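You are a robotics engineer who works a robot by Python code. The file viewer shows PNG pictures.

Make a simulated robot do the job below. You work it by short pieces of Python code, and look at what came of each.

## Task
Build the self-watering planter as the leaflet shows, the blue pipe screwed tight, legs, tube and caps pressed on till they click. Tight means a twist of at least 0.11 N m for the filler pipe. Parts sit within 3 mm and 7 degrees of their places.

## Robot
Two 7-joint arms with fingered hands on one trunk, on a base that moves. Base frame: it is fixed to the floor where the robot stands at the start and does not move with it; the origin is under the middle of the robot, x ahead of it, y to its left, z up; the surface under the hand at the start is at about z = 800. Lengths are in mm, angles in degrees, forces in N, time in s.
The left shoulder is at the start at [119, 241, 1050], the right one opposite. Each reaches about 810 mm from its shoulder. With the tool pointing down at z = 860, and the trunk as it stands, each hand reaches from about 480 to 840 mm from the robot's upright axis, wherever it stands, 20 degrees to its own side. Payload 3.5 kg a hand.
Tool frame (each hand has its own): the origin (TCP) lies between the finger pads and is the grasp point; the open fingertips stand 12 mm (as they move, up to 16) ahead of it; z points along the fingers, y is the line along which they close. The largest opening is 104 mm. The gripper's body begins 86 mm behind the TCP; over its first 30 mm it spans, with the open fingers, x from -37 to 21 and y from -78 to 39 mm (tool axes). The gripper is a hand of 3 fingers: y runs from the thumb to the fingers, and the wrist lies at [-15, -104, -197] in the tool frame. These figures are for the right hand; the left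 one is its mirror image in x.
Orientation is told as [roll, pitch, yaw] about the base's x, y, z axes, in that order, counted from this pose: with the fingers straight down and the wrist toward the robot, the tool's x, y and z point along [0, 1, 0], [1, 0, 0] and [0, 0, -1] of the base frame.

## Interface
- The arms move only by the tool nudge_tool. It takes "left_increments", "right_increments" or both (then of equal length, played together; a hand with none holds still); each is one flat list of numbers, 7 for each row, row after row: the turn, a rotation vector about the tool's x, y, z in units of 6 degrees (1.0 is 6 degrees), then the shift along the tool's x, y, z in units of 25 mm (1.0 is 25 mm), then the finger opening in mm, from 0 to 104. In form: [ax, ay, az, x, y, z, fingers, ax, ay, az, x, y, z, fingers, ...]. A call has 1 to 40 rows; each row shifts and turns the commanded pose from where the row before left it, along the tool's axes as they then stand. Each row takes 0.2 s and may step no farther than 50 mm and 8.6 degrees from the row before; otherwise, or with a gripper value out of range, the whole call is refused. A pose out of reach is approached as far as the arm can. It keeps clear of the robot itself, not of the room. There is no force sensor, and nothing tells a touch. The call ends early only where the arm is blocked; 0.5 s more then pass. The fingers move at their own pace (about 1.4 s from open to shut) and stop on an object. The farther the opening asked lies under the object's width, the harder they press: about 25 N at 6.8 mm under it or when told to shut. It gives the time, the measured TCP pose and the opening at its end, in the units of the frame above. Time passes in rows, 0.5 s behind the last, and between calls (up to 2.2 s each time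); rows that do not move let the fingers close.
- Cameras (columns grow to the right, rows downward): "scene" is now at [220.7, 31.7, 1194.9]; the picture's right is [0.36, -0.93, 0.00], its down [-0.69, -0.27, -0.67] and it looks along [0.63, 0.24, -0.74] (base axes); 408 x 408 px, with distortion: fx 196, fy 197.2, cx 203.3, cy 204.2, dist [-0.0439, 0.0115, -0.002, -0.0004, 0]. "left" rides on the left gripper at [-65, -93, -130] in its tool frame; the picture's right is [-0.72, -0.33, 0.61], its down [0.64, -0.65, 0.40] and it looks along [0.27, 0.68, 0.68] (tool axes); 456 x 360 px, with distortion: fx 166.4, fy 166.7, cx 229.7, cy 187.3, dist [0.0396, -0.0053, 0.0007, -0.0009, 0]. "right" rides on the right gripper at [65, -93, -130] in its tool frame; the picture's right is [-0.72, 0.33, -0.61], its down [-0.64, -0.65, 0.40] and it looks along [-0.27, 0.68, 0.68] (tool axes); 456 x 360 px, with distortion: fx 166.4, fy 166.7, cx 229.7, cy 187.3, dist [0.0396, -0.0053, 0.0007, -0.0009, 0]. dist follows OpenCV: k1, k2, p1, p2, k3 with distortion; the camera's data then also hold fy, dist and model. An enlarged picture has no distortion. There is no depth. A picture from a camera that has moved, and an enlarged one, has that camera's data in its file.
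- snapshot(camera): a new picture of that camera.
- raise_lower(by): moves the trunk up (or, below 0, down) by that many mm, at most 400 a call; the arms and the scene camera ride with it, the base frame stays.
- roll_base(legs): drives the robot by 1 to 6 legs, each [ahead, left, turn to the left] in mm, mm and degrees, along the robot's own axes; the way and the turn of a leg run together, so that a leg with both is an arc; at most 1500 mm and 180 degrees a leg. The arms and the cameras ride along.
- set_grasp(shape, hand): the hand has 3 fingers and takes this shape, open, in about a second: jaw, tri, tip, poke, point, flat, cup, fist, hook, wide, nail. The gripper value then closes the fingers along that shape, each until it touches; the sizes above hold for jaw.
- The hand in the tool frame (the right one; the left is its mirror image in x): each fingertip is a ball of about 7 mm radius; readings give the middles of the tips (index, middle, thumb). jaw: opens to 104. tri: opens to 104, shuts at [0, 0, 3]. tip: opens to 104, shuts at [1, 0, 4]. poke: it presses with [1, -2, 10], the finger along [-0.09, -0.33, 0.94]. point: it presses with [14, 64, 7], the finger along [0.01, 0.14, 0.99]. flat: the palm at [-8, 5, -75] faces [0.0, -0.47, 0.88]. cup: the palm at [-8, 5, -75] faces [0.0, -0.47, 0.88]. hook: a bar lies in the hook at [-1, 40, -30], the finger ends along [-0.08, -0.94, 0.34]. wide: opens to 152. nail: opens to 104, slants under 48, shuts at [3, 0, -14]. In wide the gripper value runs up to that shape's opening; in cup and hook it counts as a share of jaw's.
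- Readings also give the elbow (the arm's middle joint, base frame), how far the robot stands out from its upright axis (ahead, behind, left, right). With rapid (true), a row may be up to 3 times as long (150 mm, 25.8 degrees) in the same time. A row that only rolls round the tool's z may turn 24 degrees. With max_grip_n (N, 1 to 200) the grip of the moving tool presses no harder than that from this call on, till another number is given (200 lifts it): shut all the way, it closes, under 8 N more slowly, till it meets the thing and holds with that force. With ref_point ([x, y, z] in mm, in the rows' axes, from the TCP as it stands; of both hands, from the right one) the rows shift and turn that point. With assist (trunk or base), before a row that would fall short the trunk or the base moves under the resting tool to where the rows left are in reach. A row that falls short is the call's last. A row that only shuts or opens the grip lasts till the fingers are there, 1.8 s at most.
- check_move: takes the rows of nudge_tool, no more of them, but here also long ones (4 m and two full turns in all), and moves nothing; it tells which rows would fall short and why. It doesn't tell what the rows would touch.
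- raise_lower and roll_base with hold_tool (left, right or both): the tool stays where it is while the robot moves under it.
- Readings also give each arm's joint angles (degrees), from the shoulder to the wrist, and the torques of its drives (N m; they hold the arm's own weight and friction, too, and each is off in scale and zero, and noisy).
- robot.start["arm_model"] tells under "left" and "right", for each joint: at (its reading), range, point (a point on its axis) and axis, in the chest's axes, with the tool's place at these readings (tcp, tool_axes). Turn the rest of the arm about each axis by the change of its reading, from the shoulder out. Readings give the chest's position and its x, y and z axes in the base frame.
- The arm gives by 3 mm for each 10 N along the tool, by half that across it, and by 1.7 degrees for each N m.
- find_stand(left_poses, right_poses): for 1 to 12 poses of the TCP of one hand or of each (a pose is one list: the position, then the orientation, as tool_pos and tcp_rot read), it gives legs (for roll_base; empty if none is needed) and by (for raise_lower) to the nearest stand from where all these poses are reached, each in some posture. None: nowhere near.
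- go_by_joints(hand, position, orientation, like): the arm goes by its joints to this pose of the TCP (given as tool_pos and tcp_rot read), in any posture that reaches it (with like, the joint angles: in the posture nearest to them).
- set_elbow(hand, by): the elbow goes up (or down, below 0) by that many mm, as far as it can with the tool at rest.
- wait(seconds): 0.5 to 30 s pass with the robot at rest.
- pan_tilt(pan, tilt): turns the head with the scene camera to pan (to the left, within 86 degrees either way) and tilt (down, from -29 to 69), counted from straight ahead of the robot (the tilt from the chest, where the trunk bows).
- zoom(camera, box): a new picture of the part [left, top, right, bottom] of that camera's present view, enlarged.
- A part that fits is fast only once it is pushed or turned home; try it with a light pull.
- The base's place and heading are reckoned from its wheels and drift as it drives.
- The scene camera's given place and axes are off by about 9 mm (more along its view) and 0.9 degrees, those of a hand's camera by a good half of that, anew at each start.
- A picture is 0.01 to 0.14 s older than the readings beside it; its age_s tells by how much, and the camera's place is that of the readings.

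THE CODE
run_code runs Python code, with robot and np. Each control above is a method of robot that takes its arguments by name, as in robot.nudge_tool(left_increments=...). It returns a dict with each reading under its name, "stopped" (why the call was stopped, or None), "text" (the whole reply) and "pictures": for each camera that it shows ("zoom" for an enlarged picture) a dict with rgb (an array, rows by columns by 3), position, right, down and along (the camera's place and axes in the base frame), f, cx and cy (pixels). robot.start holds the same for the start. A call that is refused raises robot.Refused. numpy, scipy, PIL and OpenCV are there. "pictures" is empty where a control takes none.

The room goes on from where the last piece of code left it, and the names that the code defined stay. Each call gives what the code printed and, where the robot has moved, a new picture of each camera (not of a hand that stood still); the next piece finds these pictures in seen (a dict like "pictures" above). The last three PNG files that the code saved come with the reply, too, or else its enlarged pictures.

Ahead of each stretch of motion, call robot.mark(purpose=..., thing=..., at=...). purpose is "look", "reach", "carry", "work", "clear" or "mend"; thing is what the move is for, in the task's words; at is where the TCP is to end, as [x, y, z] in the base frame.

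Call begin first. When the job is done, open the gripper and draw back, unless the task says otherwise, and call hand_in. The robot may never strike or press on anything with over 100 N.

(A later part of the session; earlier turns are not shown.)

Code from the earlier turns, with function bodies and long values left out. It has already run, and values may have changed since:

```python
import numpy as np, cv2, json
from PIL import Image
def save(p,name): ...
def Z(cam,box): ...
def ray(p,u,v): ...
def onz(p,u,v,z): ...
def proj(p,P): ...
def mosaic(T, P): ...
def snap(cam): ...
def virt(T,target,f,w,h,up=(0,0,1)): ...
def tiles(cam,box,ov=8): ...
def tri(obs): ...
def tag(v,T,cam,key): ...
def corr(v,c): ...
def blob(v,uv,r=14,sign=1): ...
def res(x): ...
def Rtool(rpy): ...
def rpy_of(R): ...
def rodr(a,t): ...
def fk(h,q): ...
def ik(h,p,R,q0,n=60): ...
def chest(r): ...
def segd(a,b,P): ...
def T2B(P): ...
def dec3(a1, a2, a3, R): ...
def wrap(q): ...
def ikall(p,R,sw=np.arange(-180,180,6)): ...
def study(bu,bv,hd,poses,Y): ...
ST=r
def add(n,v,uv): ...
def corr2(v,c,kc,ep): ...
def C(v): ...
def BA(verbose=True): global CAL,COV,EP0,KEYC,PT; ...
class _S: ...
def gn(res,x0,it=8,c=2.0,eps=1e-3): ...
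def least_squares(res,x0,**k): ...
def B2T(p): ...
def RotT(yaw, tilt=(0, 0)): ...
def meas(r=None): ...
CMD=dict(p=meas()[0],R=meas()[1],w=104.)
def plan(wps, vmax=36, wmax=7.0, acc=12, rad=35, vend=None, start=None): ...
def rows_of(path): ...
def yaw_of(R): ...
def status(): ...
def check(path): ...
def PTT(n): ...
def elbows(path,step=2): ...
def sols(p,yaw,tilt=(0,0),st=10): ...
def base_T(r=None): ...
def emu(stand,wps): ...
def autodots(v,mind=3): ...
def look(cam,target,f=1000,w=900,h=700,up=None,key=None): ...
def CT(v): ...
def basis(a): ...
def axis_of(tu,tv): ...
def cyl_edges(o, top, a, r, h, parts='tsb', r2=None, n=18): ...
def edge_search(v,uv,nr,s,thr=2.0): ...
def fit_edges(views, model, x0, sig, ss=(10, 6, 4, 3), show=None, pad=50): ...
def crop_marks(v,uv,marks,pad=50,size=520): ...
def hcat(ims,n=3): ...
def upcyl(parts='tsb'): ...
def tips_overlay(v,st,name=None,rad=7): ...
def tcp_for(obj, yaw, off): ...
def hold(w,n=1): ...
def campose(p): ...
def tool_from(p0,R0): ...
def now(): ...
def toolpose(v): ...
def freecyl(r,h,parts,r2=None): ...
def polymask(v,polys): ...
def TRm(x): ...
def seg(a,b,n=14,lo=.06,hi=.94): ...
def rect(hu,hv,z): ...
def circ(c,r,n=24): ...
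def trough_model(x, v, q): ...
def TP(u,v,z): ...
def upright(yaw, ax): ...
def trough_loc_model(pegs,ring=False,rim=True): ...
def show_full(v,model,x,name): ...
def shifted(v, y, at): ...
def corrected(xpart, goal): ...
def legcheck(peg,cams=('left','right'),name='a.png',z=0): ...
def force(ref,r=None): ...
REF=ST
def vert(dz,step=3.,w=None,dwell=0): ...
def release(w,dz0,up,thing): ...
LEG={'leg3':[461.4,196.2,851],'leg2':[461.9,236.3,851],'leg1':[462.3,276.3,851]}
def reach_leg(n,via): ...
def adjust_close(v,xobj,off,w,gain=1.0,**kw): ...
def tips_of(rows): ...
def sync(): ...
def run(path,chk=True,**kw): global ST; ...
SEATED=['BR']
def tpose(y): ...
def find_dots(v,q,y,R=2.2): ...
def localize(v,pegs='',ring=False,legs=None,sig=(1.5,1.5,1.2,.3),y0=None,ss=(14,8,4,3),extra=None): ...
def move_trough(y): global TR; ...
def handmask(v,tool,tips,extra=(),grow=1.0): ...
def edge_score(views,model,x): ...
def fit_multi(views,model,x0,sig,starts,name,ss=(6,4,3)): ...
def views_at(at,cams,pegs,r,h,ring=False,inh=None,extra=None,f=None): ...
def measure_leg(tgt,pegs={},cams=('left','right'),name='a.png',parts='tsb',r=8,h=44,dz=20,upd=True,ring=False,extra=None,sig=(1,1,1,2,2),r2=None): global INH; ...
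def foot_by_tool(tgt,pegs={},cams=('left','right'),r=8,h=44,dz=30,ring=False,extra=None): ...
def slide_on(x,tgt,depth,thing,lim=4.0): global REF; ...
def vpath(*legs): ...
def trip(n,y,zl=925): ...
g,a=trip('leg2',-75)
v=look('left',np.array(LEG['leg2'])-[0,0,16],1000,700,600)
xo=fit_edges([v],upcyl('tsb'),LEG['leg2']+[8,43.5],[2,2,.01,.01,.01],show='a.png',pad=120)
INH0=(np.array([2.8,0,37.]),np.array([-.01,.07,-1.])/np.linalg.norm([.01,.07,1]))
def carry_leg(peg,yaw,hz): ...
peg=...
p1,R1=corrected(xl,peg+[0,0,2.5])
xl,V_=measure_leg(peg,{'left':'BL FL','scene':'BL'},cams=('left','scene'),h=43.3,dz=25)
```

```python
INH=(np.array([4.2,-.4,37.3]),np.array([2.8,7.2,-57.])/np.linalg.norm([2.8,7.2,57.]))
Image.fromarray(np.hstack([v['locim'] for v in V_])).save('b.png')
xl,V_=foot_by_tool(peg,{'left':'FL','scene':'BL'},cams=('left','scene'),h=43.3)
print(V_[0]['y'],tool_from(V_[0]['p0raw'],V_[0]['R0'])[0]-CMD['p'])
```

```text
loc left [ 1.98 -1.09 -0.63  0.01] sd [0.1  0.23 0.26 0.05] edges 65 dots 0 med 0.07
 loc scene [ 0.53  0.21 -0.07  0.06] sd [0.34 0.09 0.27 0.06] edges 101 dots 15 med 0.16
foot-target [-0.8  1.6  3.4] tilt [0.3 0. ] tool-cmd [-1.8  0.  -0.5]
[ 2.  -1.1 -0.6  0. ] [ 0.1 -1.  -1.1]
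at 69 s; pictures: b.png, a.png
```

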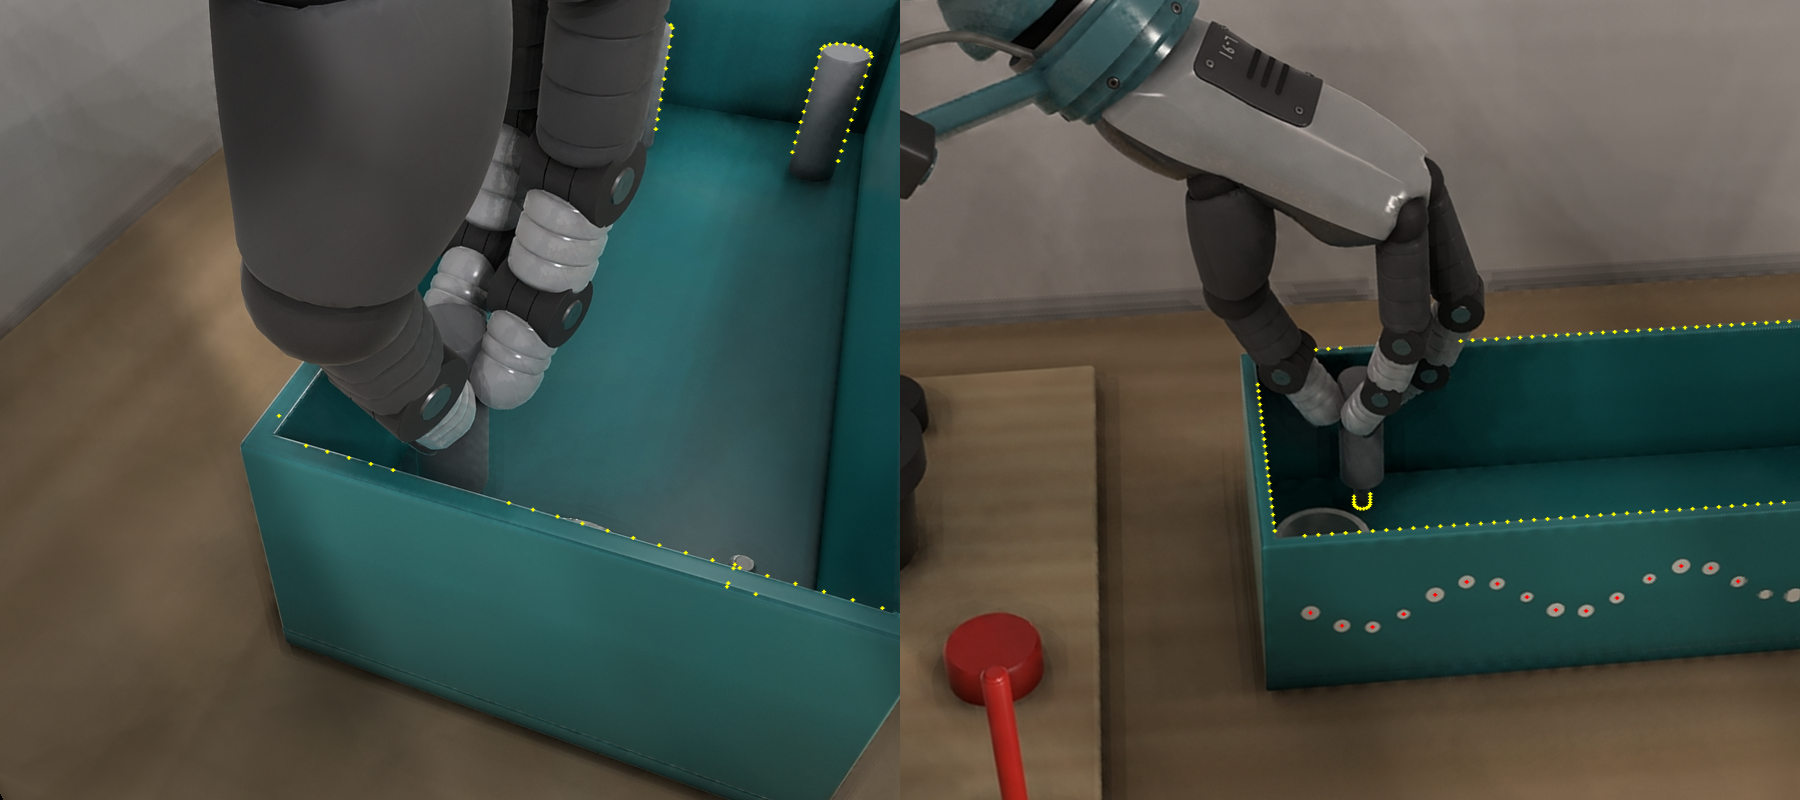

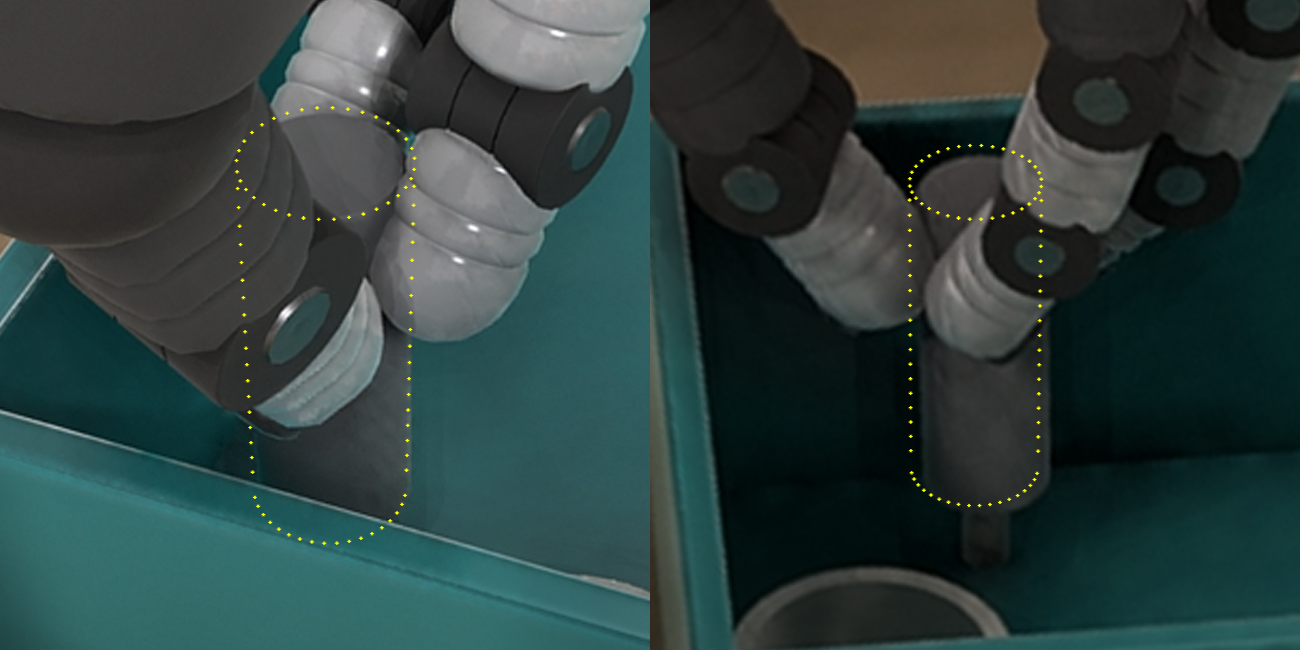

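```python
e=onz(CT(V_[0]),743,563,818)-TP(-33,98,818); print('FL peg seen off model by',e)
xl[:3]=peg+np.array([-.6-e[0],.3,1.7]); print(xl[:3]-peg)
ok=slide_on(xl,peg,3.5,'leg')
xl,V_=foot_by_tool(peg,{'left':'','scene':''},cams=('left','scene'),h=43.3)
```

```text
FL peg seen off model by [ 0.7 -5.   0. ]
[-1.3  0.3  1.7]
t 70.1 tcp [ 681.4 -211.7  853.1] yaw -104.3 err [-1.  -0.3 -0.4] [-0.  0.  0.] w 9.3 elbow [ 544.7  127.6 1066.2] stopped None
  q [-55.3, 102.0, 64.0, 88.5, 131.6, -54.4, -63.3] tq [6.24, 1.52, 8.24, -0.23, 0.71, 0.45, 0.08] tips [[-6.2, 4.7, 2.0], [12.0, 12.6, 3.1], [-0.7, -8.3, 2.1]] chest [124.4, -129.8, 1059.6] [40.4, -82.8, -30.8]
F [-0.3  0.2  0.5]
 loc left [ 0.69  0.39 -0.77  0.24] sd [0.27 0.2  0.21 0.14] edges 67 dots 0 med 0.18
 loc scene [ 0.57  0.28 -0.06  0.07] sd [0.33 0.09 0.27 0.07] edges 92 dots 15 med 0.17
foot-target [ 1.2  0.8 -1.8] tilt [0.5 0.1] tool-cmd [-1.  -0.5 -0.4]
at 70 s; pictures: scene, left, a.png
```

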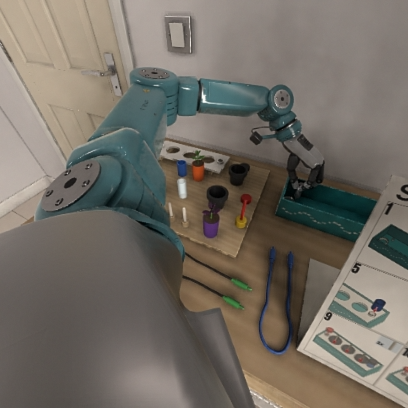

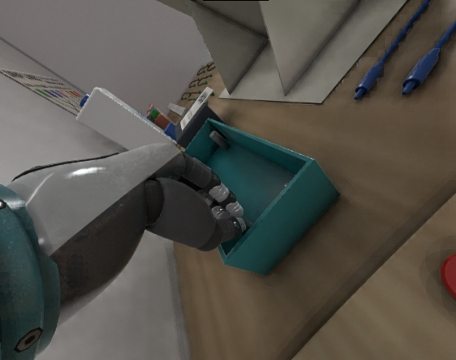

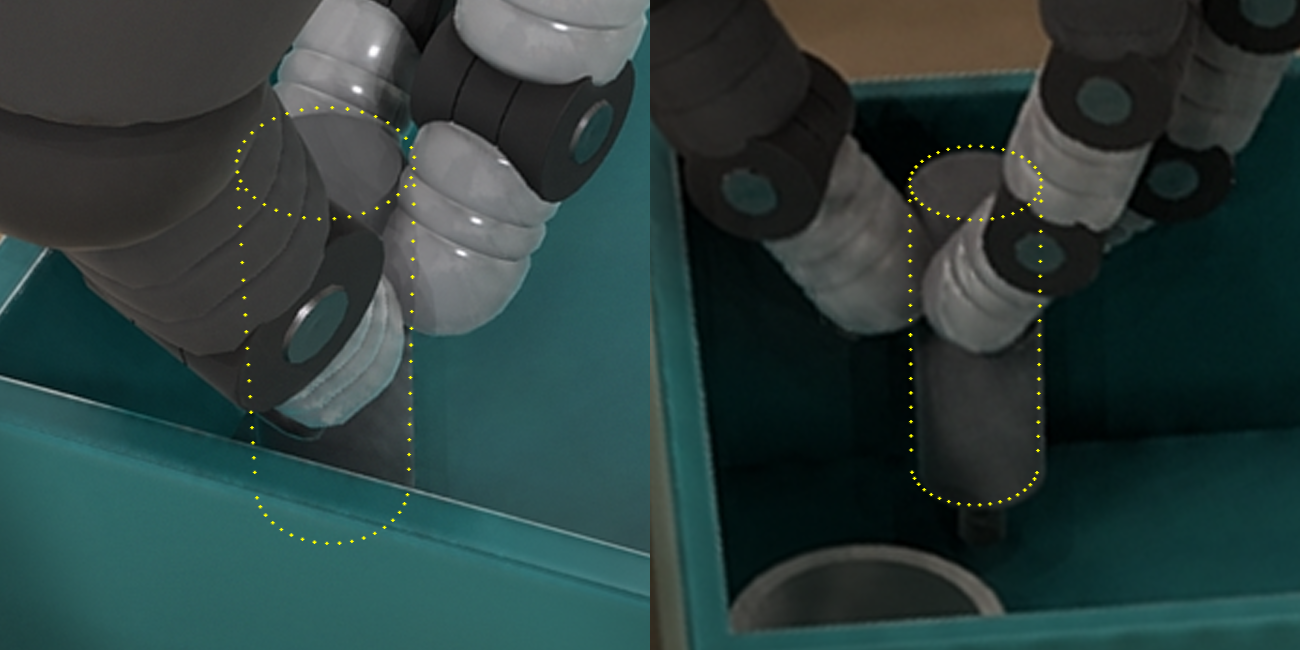

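```python
p=CMD['p']; R=CMD['R']; w=CMD['w']
run([(p+[-.4,0,-2],R,w),(p+[-.6,0,-4.5],R,w)]); F=force(REF); print(F)
if F[2]<4.5:
    run(vert(-5.5-9,3.2)); print('F',force(REF))
xl,V_=foot_by_tool(peg,{'left':'','scene':''},cams=('left','scene'),h=43.3)
```

```text
t 71.0 tcp [ 680.4 -211.8  848.4] yaw -104.3 err [-1.4 -0.4 -0.6] [0.  0.2 0. ] w 8.8 elbow [ 543.1  124.4 1068.7] stopped None
  q [-55.8, 102.1, 63.7, 88.5, 131.9, -53.7, -63.8] tq [6.48, 1.47, 8.29, -0.58, 0.49, 0.46, 0.04] tips [[-6.2, 4.7, 2.0], [12.0, 12.6, 3.1], [0.2, -8.2, 1.2]] chest [124.3, -129.8, 1059.6] [40.4, -82.8, -30.8]
[-1.1 -0.4  0.3]
t 72.5 tcp [ 682.2 -212.8  842.4] yaw -104.4 err [ 0.4 -1.3  7.9] [-0.4  0.  -0.1] w 10.4 elbow [ 541.3  124.7 1072.8] stopped None
  q [-53.1, 102.7, 58.9, 88.2, 134.4, -51.9, -66.2] tq [2.53, 0.73, 0.73, -1.38, -1.75, 0.2, -0.18] tips [[-6.5, 4.1, 2.3], [10.4, 14.1, 3.4], [-0.8, -7.0, 0.6]] chest [122.3, -129.2, 1059.1] [40.4, -82.8, -30.8]
F [-4.6 -0.6 16.4]
 loc left [ 2.26 -0.33  0.32  0.03] sd [0.35 0.19 0.15 0.19] edges 70 dots 0 med 0.19
 loc scene [ 0.63  0.21 -0.09  0.07] sd [0.34 0.1  0.27 0.07] edges 88 dots 15 med 0.12
foot-target [  0.2  -0.7 -12.9] tilt [0.2 0.5] tool-cmd [-1.5 -1.7  7.4]
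at 73 s; pictures: scene, left, a.png
```

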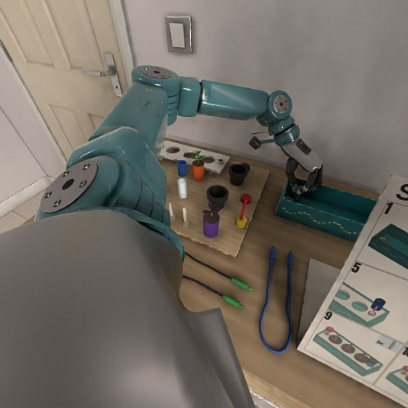

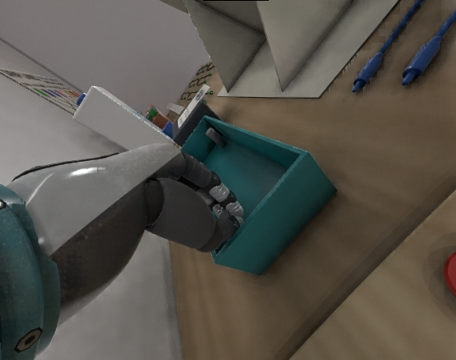

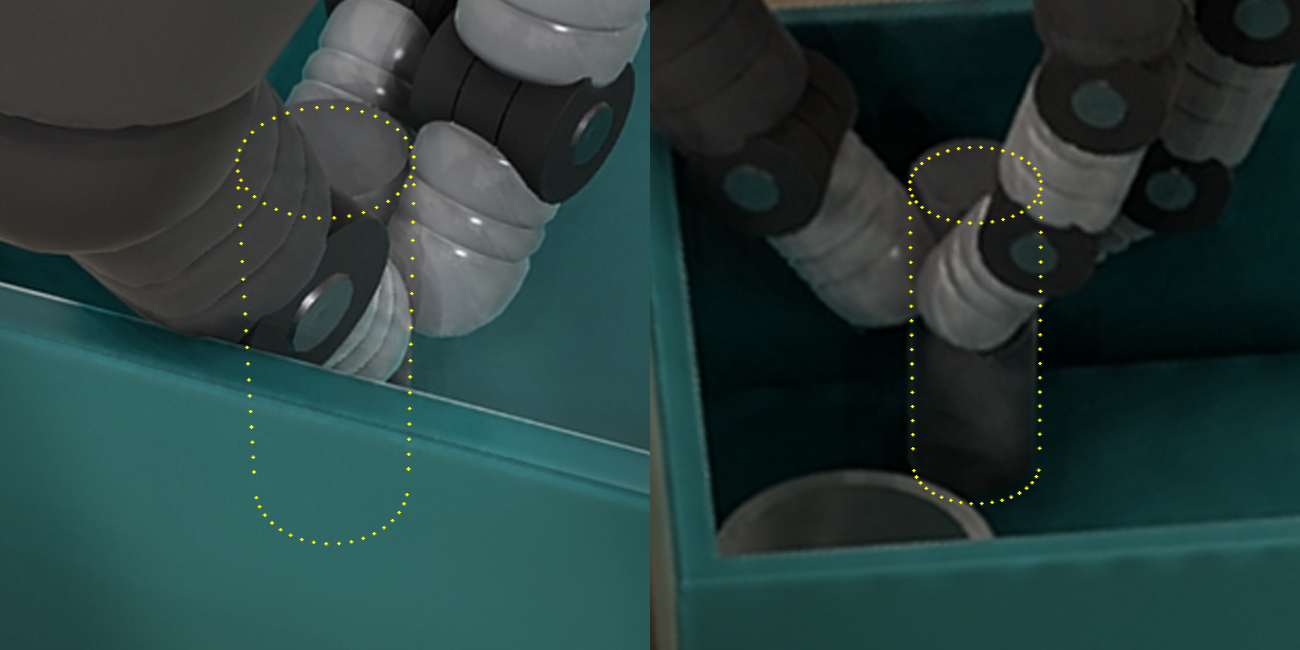

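```python
run(vpath((12.5,3.2))); print('F',force(REF))
xl,V_=foot_by_tool(peg,{'left':'','scene':''},cams=('left','scene'),h=43.3)
```

```text
t 73.9 tcp [ 682.5 -210.3  843.3] yaw -104.5 err [ 0.7  1.1 -3.7] [ 0.1  0.2 -0.2] w 8.7 elbow [ 543.9  122.8 1071. ] stopped None
  q [-52.2, 102.6, 58.6, 88.3, 133.7, -52.9, -65.4] tq [7.96, 2.28, 11.27, -1.69, 1.05, 0.84, 0.1] tips [[-5.6, 3.8, 2.5], [15.1, 13.5, 2.9], [1.2, -7.5, 1.0]] chest [125.1, -128.9, 1057.4] [40.5, -82.8, -30.8]
F [-1.9 -0.1 -5.2]
 loc left [ 2.69  1.64  0.49 -0.32] sd [0.42 0.2  0.16 0.23] edges 69 dots 0 med 0.26
 loc scene [ 2.91  2.06  0.02 -0.49] sd [0.32 0.1  0.26 0.07] edges 86 dots 16 med 0.11
foot-target [ -1.5   0.2 -11.5] tilt [ 0.5 -0.1] tool-cmd [-3.1 -1.1 -3.6]
at 74 s; pictures: scene, a.png
```

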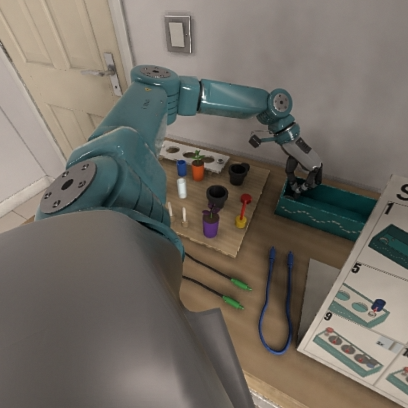

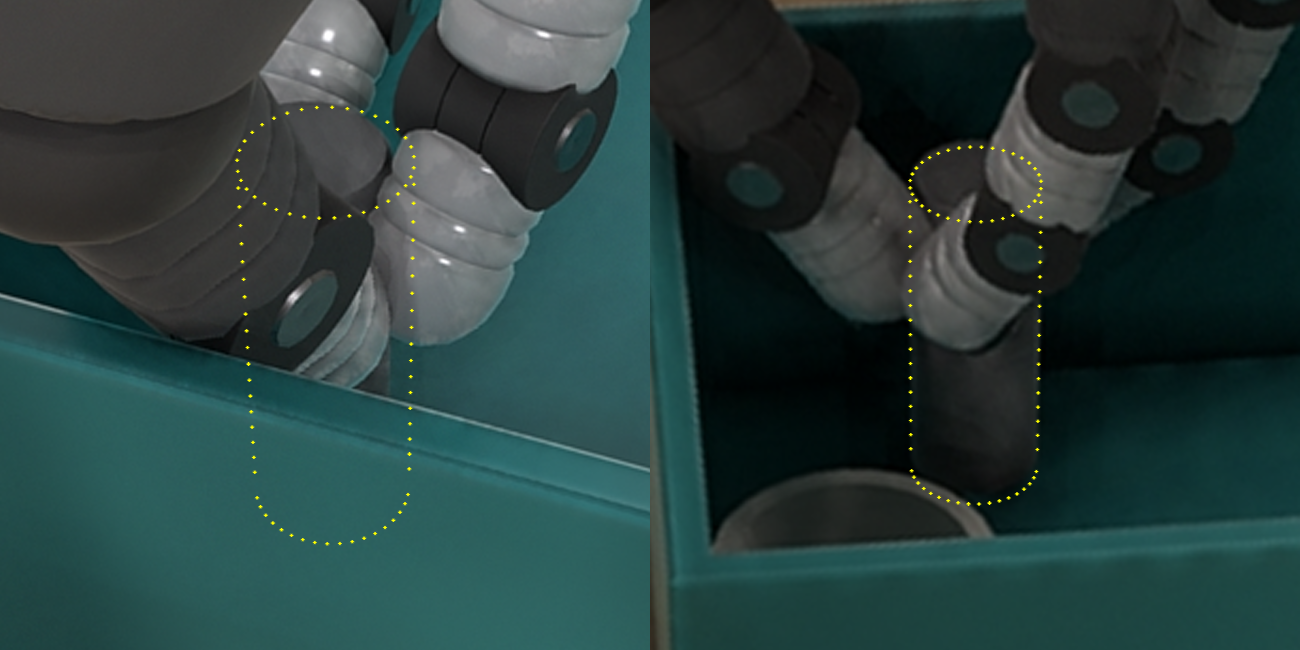

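```python
release(20,-3.5,62,'leg'); SEATED.append('BL')
def update_trough(y0=None):
    v=look('scene',TP(-30,60,840),1500,900,700); v['mask']=handmask(v,now(),ST['left_fingertips'],grow=1.2)
    y=localize(v,legs=[n for n in SEATED if n=='BL'],y0=y0,sig=(3,3,.5,.6)); move_trough(y); return v
v=update_trough([2.5,1.8,0,-.5]); Image.fromarray(v['locim']).save('b.png')
def trip(n,y):
    g=tcp_for(LEG[n],y,[2.8,-0.4,-2.5]); ym=(y-85)/2
    a=plan([((650,-150,928),-98,25),((620,-40,932),-88,25),((545,g[1]-110,926),ym,25),(g+[0,0,55],y,25),(g,y,25)],rad=[30,40,50,25],vend=5,vmax=42)
    return g,a
LEG['leg1']=[462.6,276.0,851]
g,a=trip('leg1',-70); robot.mark(purpose='reach',thing='leg',at=list(T2B(g))); run(a)
v=look('left',np.array(LEG['leg1'])-[0,0,16],1000,700,600); v['mask']=handmask(v,toolpose(v),ST['left_fingertips'])
xo=fit_edges([v],upcyl('tsb'),LEG['leg1']+[8,43.5],[2,2,.01,.01,.01],show='a.png',pad=120); now()
```

```text
t 76.5 tcp [ 681.1 -212.1  904.8] yaw -104.4 err [-0.8 -0.7 -0.7] [ 0.1  0.1 -0.1] w 21.7 elbow [ 541.2  126.  1085.2] stopped None
  q [-44.0, 102.6, 60.3, 88.3, 131.1, -60.4, -58.3] tq [6.7, 3.75, 8.48, -0.88, 0.77, 0.3, 0.05] tips [[-5.1, 17.2, 3.7], [11.6, 17.1, 4.4], [0.1, -19.0, 3.8]] chest [124.7, -128.7, 1057.6] [40.4, -82.8, -30.8]
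now [ 681.94 -210.99  904.96] err [ 0.09  0.44 -0.53] [ 0.09  0.21 -0.02]
 loc scene [ 4.16  6.79 -0.07 -0.3 ] sd [0.27 0.08 0.21 0.05] edges 153 dots 19 med 0.15
trough [ 653.1 -308.6   -1.9]
t 80.6 tcp [461.6 273.2 848. ] yaw -70.1 err [ 1.5 -1.4 -0.5] [-0.1 -0.  -0.1] w 25.3 elbow [202.8 267.  951.2] stopped None
  q [-50.6, 21.4, 101.0, 99.0, 109.2, -106.5, -75.5] tq [-5.48, 1.89, 6.65, 1.11, 0.64, 0.15, 0.06] tips [[-5.9, 19.9, 4.3], [10.9, 19.7, 3.7], [-0.2, -19.8, 2.8]] chest [124.7, -128.8, 1057.2] [40.4, -82.8, -30.8]
fit [463.34 275.71 851.     8.    43.5 ] sd [0.06 0.05 0.01 0.01 0.01] n 59 med 0.51
now [462.04 273.4  847.54] err [ 1.93 -1.26 -0.96] [-0.18 -0.14 -0.05]
at 81 s; pictures: scene, left, b.png, a.png
```

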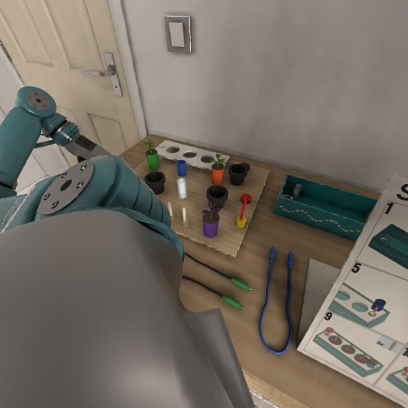

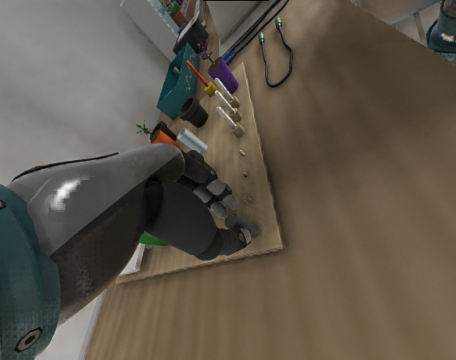

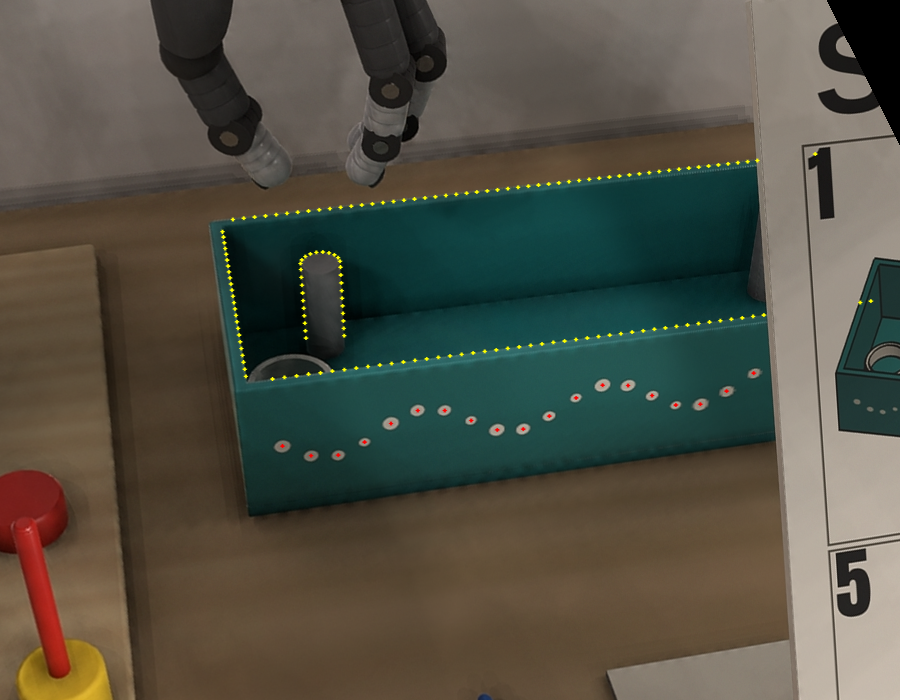

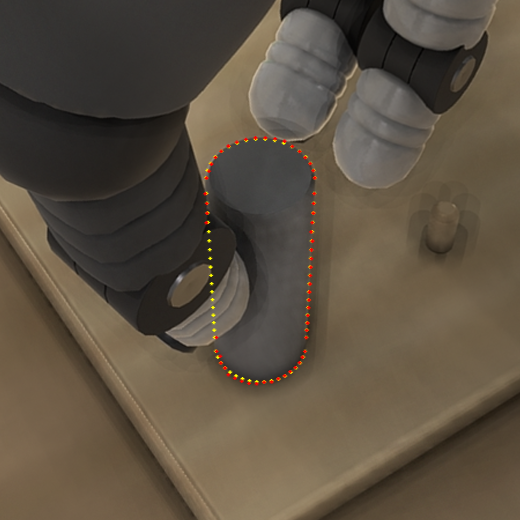

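```python
vk=look('scene',(620,60,840),1500,1300,900); q=CT(vk); im=vk['rgb'].copy()
for n in('orange','green','purple','potA','potB','potC','blue','tube','w1','w2','w3','red','black','float','colL','colR'):
    cv2.circle(im,tuple(int(z) for z in proj(q,PTT(n))),4,(255,255,0),-1)
Image.fromarray(im).save('a.png')
vk2=look('left',(600,50,850),1000,1100,800); save(vk2,'b.png')
```

```text
at 81 s; pictures: a.png, b.png
```

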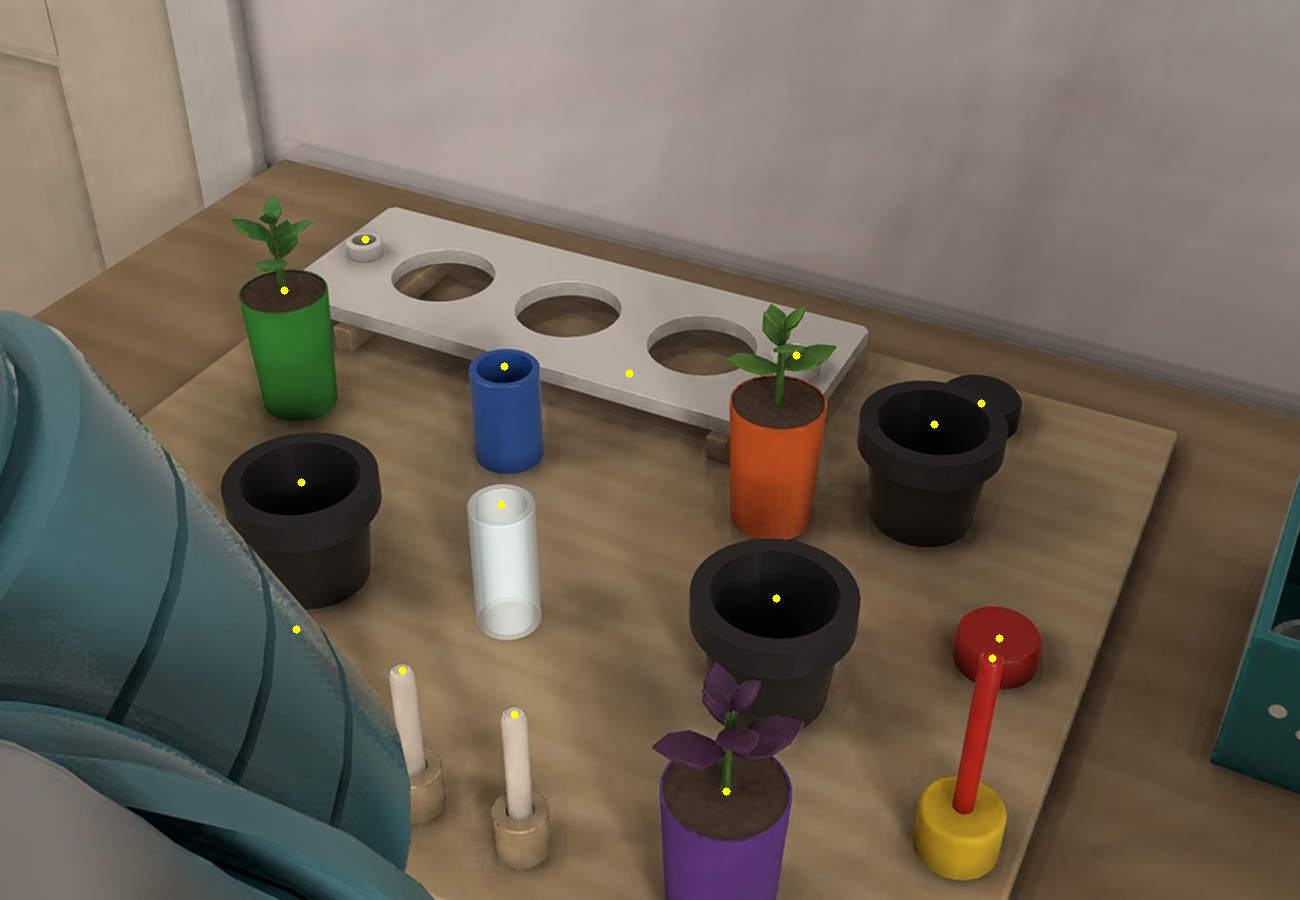

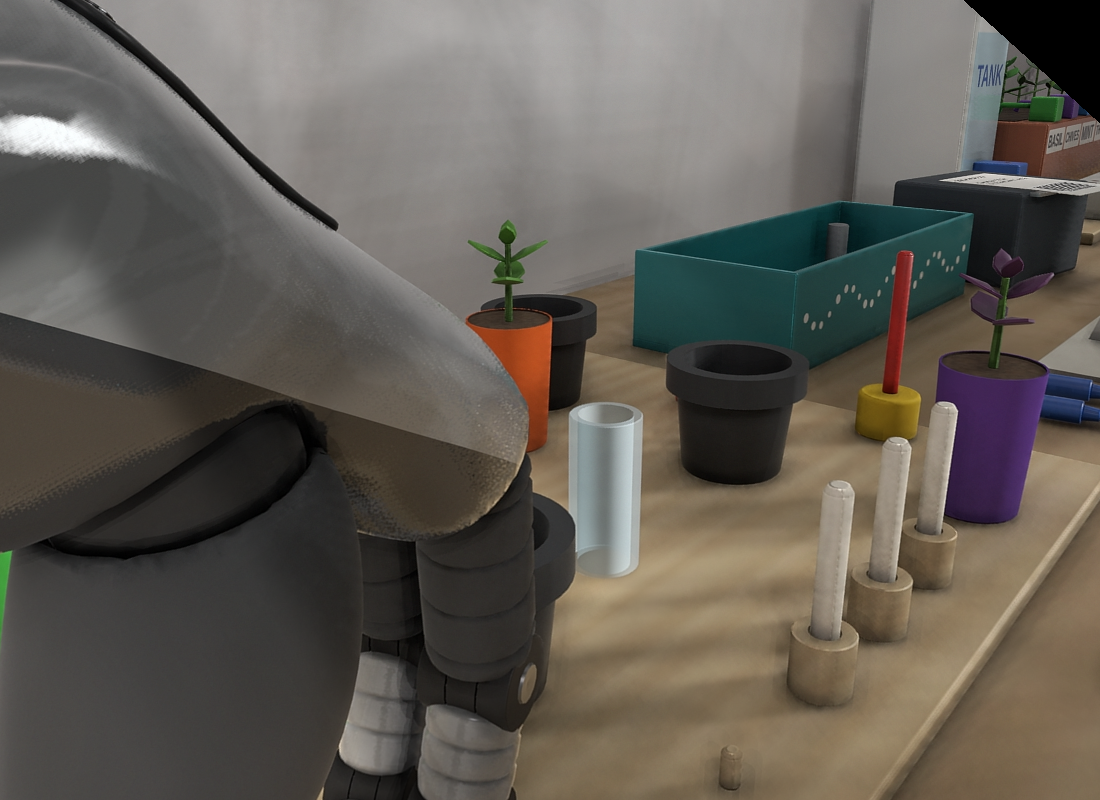

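```python
og=tri([(CT(vk),(779,402)),(CT(vk2),(509,319))]); print('orange',og); ORANGE=og[0]
adjust_close(v,xo[:3],[2.8,-0.4,-2.5],4,max_grip_n=13)
def carry_leg(peg,yaw,hz):
    robot.mark(purpose='carry',thing='leg',at=list(T2B(peg+[0,0,26])))
    p=CMD['p']; Rg=upright(yaw,INH0[1]); hov=tcp_for(peg+[0,0,hz],Rg,INH0[0])
    pa=plan([(p+[0,0,78],None,None),((545,90,930),-75,None),((580,-50,938),-80,None),([hov[0],hov[1]+3,928],Rg,None),(hov,Rg,None)],rad=[30,50,50,20],vend=6,vmax=38)
    return run(pa)
INH0=(np.array([2.8,0,38.]),np.array([0,.05,-1.])/np.linalg.norm([0,.05,1]))
if 7<ST['left_width']<18:
    peg=TP(-33,98,818); carry_leg(peg,-86,46); INH=INH0
    xl,V_=measure_leg(peg,{'left':'','scene':''},cams=('left','scene'),h=43.3,dz=45,ring=False)
    Image.fromarray(np.hstack([v['locim'] for v in V_])).save('b.png')
```

```text
orange (array([650.8,  18.3, 866.8]), [0.1, 0.1])
obj in tool [ 2.  -1.7 -3.5] shift [-1.2  1.   1. ]
t 82.3 tcp [460.9 273.8 849.7] yaw -70.1 err [ 2.  -1.9  0.2] [-0.1 -0.  -0.1] w 10.2 elbow [201.5 268.1 948.8] stopped None
  q [-50.8, 21.3, 101.3, 98.9, 109.4, -106.7, -75.5] tq [-5.69, 2.14, 6.81, 1.31, 0.76, 0.16, 0.1] tips [[-6.0, 10.5, 2.5], [12.0, 10.9, 3.0], [-0.4, -12.5, 1.9]] chest [124.7, -128.8, 1057.2] [40.4, -82.8, -30.8]
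t 86.8 tcp [ 620.4 -211.   899.7] yaw -86.2 err [-0.1 -3.1 -2.3] [-0.  -0.2 -0.1] w 8.9 elbow [ 521.6  163.  1061.1] stopped None
  q [-52.0, 93.1, 75.3, 113.7, 103.2, -57.1, -14.5] tq [4.87, 2.55, 8.08, -0.57, 0.35, 0.77, 0.07] tips [[-4.7, 9.1, 4.1], [10.7, 10.9, 3.4], [-1.3, -12.6, 1.9]] chest [125.0, -130.0, 1056.5] [40.4, -82.8, -30.8]
 loc left [ 0.47 -0.11  0.07  0.1 ] sd [0.04 0.07 0.1  0.02] edges 135 dots 21 med 0.19
 loc scene [-0.07 -0.06 -0.05  0.01] sd [0.31 0.08 0.25 0.06] edges 99 dots 16 med 0.16
fit [ 622.83 -209.84  861.41   -0.2    -0.86] sd [0.09 0.07 0.1  0.2  0.2 ] n 102 med 0.38
in hand [ 3.8 -1.1 38.4] [-0.3  3.8] foot-target [-0.6 -0.3 43.4] tilt [-0.2 -0.9] tool-cmd [-1.5 -1.3 -2.1]
at 87 s; pictures: scene, left, a.png, b.png
```

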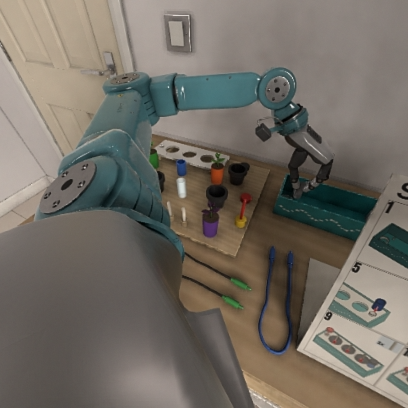

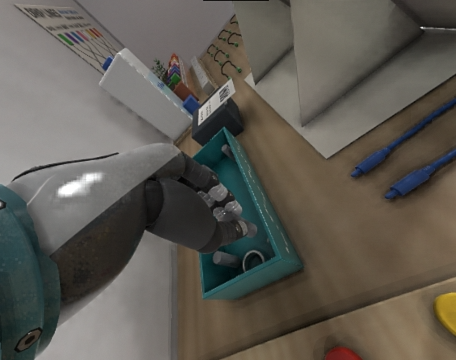

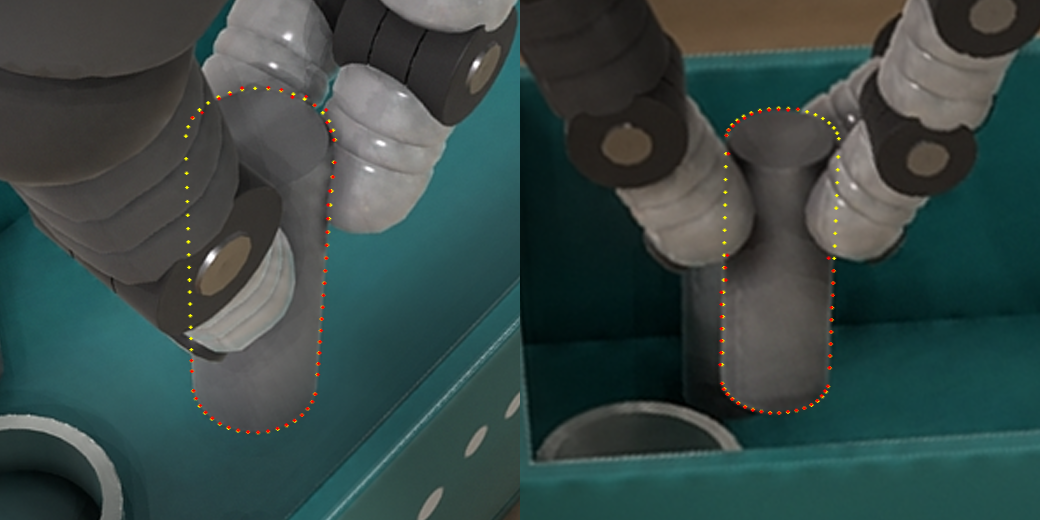

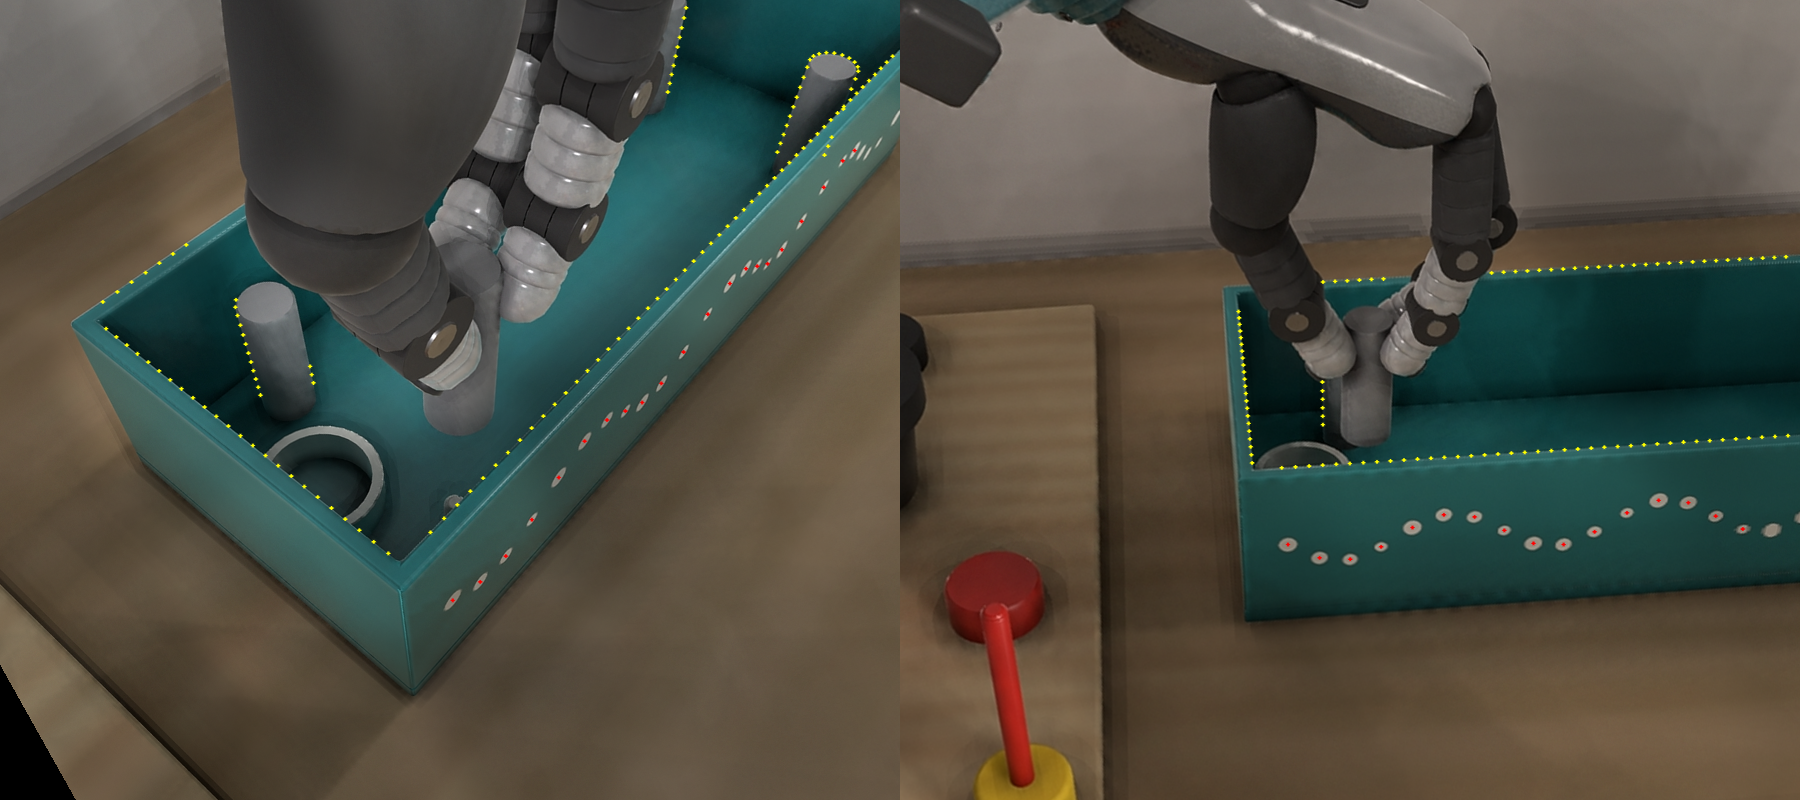

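```python
print(onz(CT(V_[0]),453,501,818)-peg)
p1,R1=corrected(xl,peg+[0,0,2.2])
run(plan([(p1+[0,0,22],R1,None),(p1,None,None)],vmax=14,acc=9,vend=4,rad=10))
xl,V_=foot_by_tool(peg,cams=('left','scene'),h=43.3)
```

```text
[ 0.8 -0.1  0. ]
t 88.3 tcp [ 622.6 -208.3  861.1] yaw -86.1 err [ 1.4 -1.4  0.4] [ 0.1 -0.  -0.1] w 8.5 elbow [ 519.2  168.6 1055.1] stopped None
  q [-55.0, 92.1, 70.8, 113.8, 102.0, -50.2, -17.5] tq [4.76, 1.41, 8.1, 0.04, 0.19, 0.85, 0.14] tips [[-4.8, 9.1, 4.1], [10.9, 10.5, 4.4], [-0.5, -12.0, 2.2]] chest [124.9, -129.9, 1056.5] [40.4, -82.8, -30.8]
 loc left [0.76 0.76 0.2  0.01] sd [0.04 0.08 0.09 0.02] edges 106 dots 20 med 0.25
 loc scene [-0.24  0.13  0.08  0.01] sd [0.32 0.09 0.26 0.06] edges 93 dots 16 med 0.17
foot-target [1.4 1.2 4.3] tilt [-0.1 -0.2] tool-cmd [-0.1 -0.2 -0. ]
at 88 s; pictures: scene, left, a.png
```

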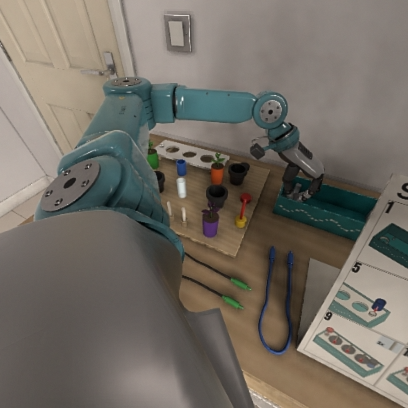

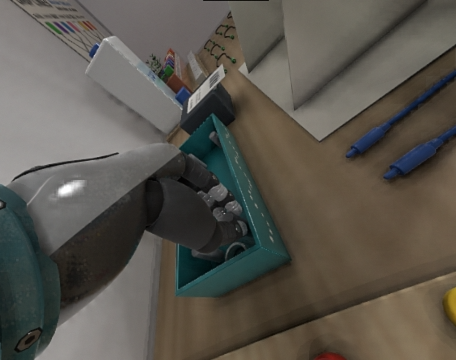

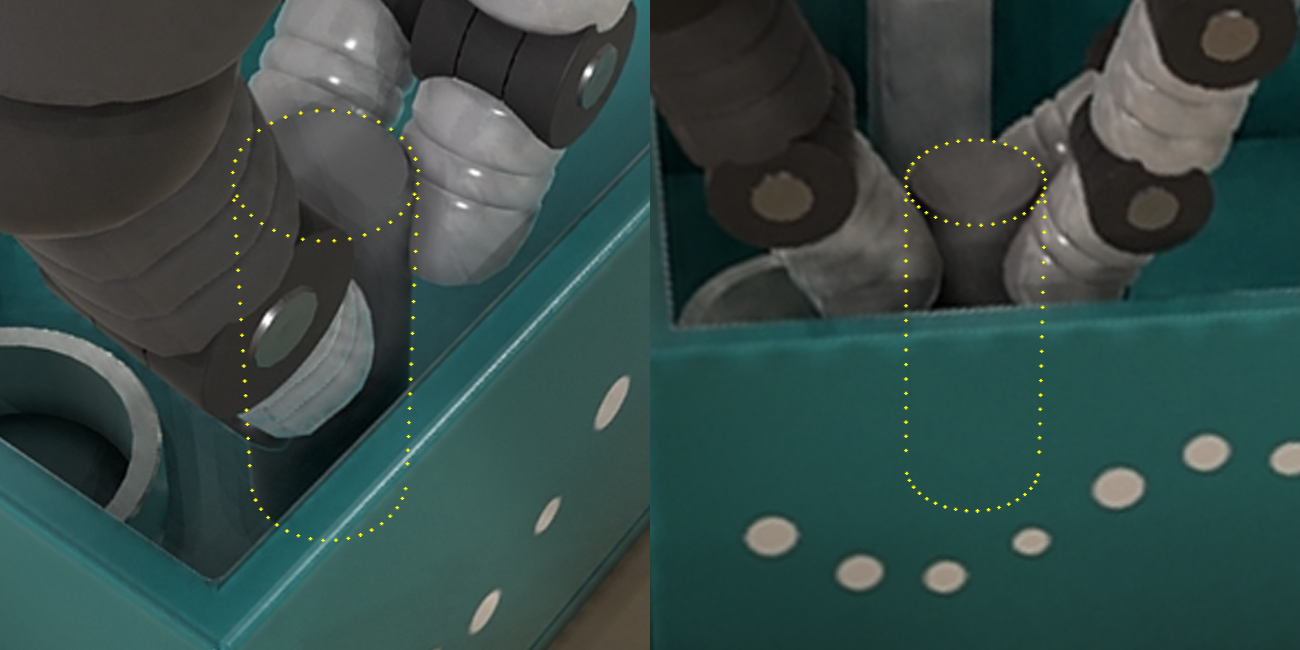

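```python
ok=slide_on(xl,peg+[.3,0,0],3.0,'leg')
xl,V_=foot_by_tool(peg,cams=('left','scene'),h=43.3)
```

```text
t 89.4 tcp [ 619.8 -208.1  852.7] yaw -86.1 err [-0.3  0.1 -0.8] [ 0.1 -0.  -0.1] w 8.5 elbow [ 518.2  166.5 1052.5] stopped None
  q [-55.6, 92.2, 69.8, 114.0, 101.3, -48.7, -17.6] tq [4.71, 1.11, 7.91, 0.09, 0.24, 0.73, 0.07] tips [[-4.8, 9.1, 4.1], [10.9, 10.5, 4.4], [-0.5, -12.0, 2.2]] chest [124.9, -129.9, 1056.5] [40.4, -82.8, -30.8]
F [ 0.2 -0.8 -0.1]
 loc left [ 0.65  0.73  0.12 -0.05] sd [0.04 0.09 0.09 0.02] edges 100 dots 19 med 0.29
 loc scene [-0.32  0.2   0.16  0.03] sd [0.34 0.1  0.28 0.06] edges 87 dots 14 med 0.15
foot-target [ 0.5  0.5 -3.6] tilt [-0.1 -0.2] tool-cmd [ 0.1  0.2 -0.6]
at 89 s; pictures: scene, left, a.png
```

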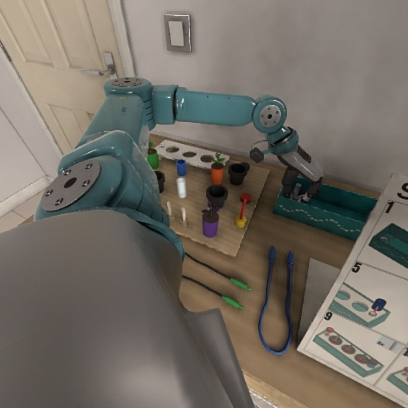

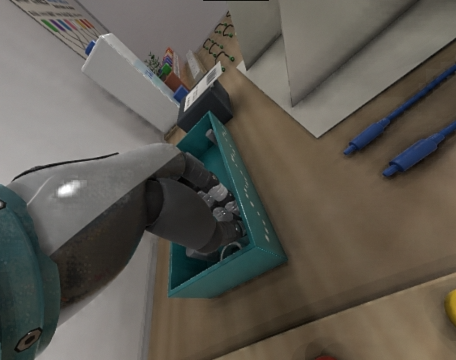

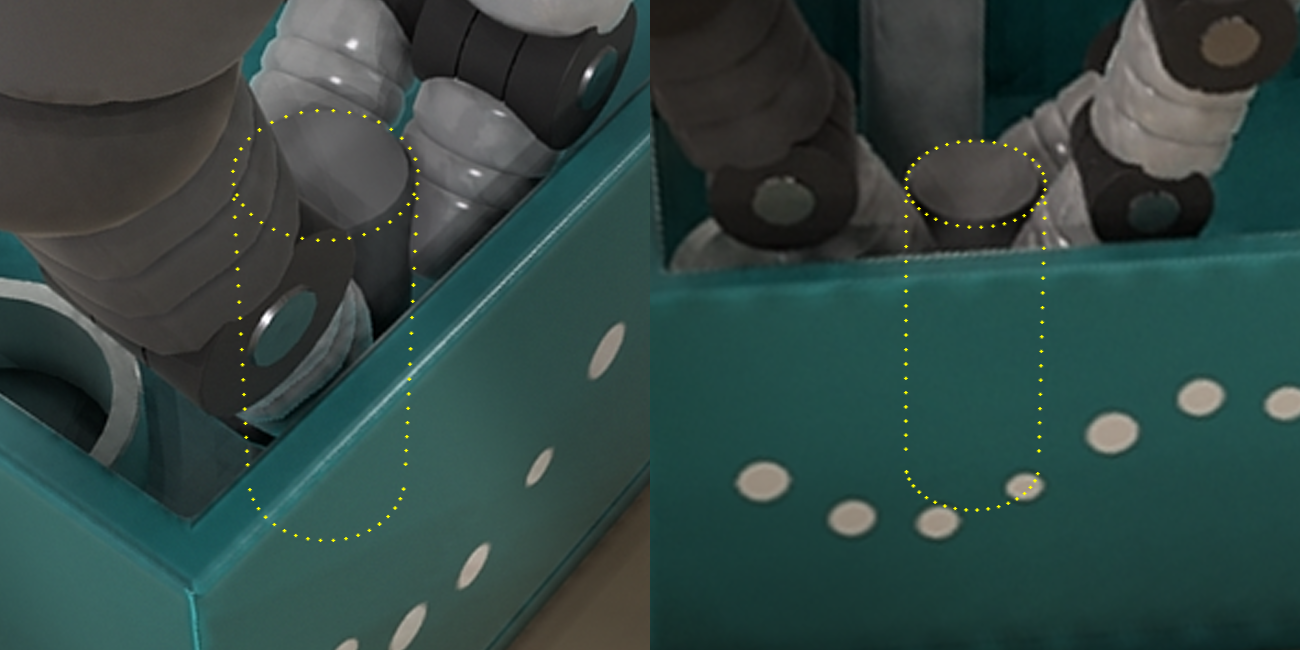

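```python
run(vert(-15.5,3.1),max_grip_n=22); F=force(REF); print('F',F)
xl,V_=foot_by_tool(peg,cams=('left','scene'),h=43.3); Image.open('a.png').save('b.png')
if F[2]>11:
    up=(meas()[0]-CMD['p'])[2]+4.5; run(vpath((up,3.2))); print('F',force(REF))
    xl,V_=foot_by_tool(peg,cams=('left','scene'),h=43.3)
```

```text
t 90.9 tcp [ 621.1 -210.1  842.8] yaw -86.0 err [ 1.  -2.   4.8] [-0.3 -0.3  0. ] w 8.5 elbow [ 520.2  168.  1047.4] stopped None
  q [-56.4, 92.3, 68.5, 113.8, 100.7, -46.4, -18.1] tq [2.04, 1.66, 1.92, -0.22, -0.27, -0.37, -0.04] tips [[-6.3, 8.0, 2.7], [11.5, 10.5, 2.8], [0.7, -10.9, 2.0]] chest [123.0, -129.4, 1055.5] [40.4, -82.8, -30.8]
F [-0.3  1.3 13.1]
 loc left [ 1.85 -0.72  1.26  0.  ] sd [0.05 0.09 0.09 0.02] edges 85 dots 18 med 0.22
 loc scene [-0.35  0.12  0.18  0.02] sd [0.35 0.1  0.29 0.06] edges 85 dots 14 med 0.11
foot-target [  0.7  -0.1 -13.1] tilt [-0.4  0.2] tool-cmd [ 0.1 -0.1  5.3]
t 92.1 tcp [ 621.1 -208.4  844.3] yaw -86.2 err [ 1.1 -0.2 -3. ] [ 0.1 -0.1 -0.2] w 7.8 elbow [ 517.5  165.9 1055. ] stopped None
  q [-55.7, 92.2, 68.5, 113.9, 101.1, -47.4, -18.1] tq [5.85, 1.22, 10.26, -0.81, 0.22, 1.36, 0.07] tips [[-5.8, 8.4, 4.2], [11.9, 11.9, 4.4], [0.7, -10.9, 2.0]] chest [125.5, -130.1, 1056.3] [40.4, -82.8, -30.8]
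F [-1.4 -0.4 -4.3]
 loc left [ 1.7   0.39 -0.74 -0.11] sd [0.05 0.09 0.09 0.02] edges 91 dots 19 med 0.23
 loc scene [ 0.01  0.3   0.16 -0.08] sd [0.35 0.1  0.29 0.06] edges 85 dots 14 med 0.13
foot-target [ -0.1   0.7 -11.7] tilt [-0.1 -0.2] tool-cmd [-0.5  0.4 -2.6]
at 92 s; pictures: scene, left, b.png, a.png
```

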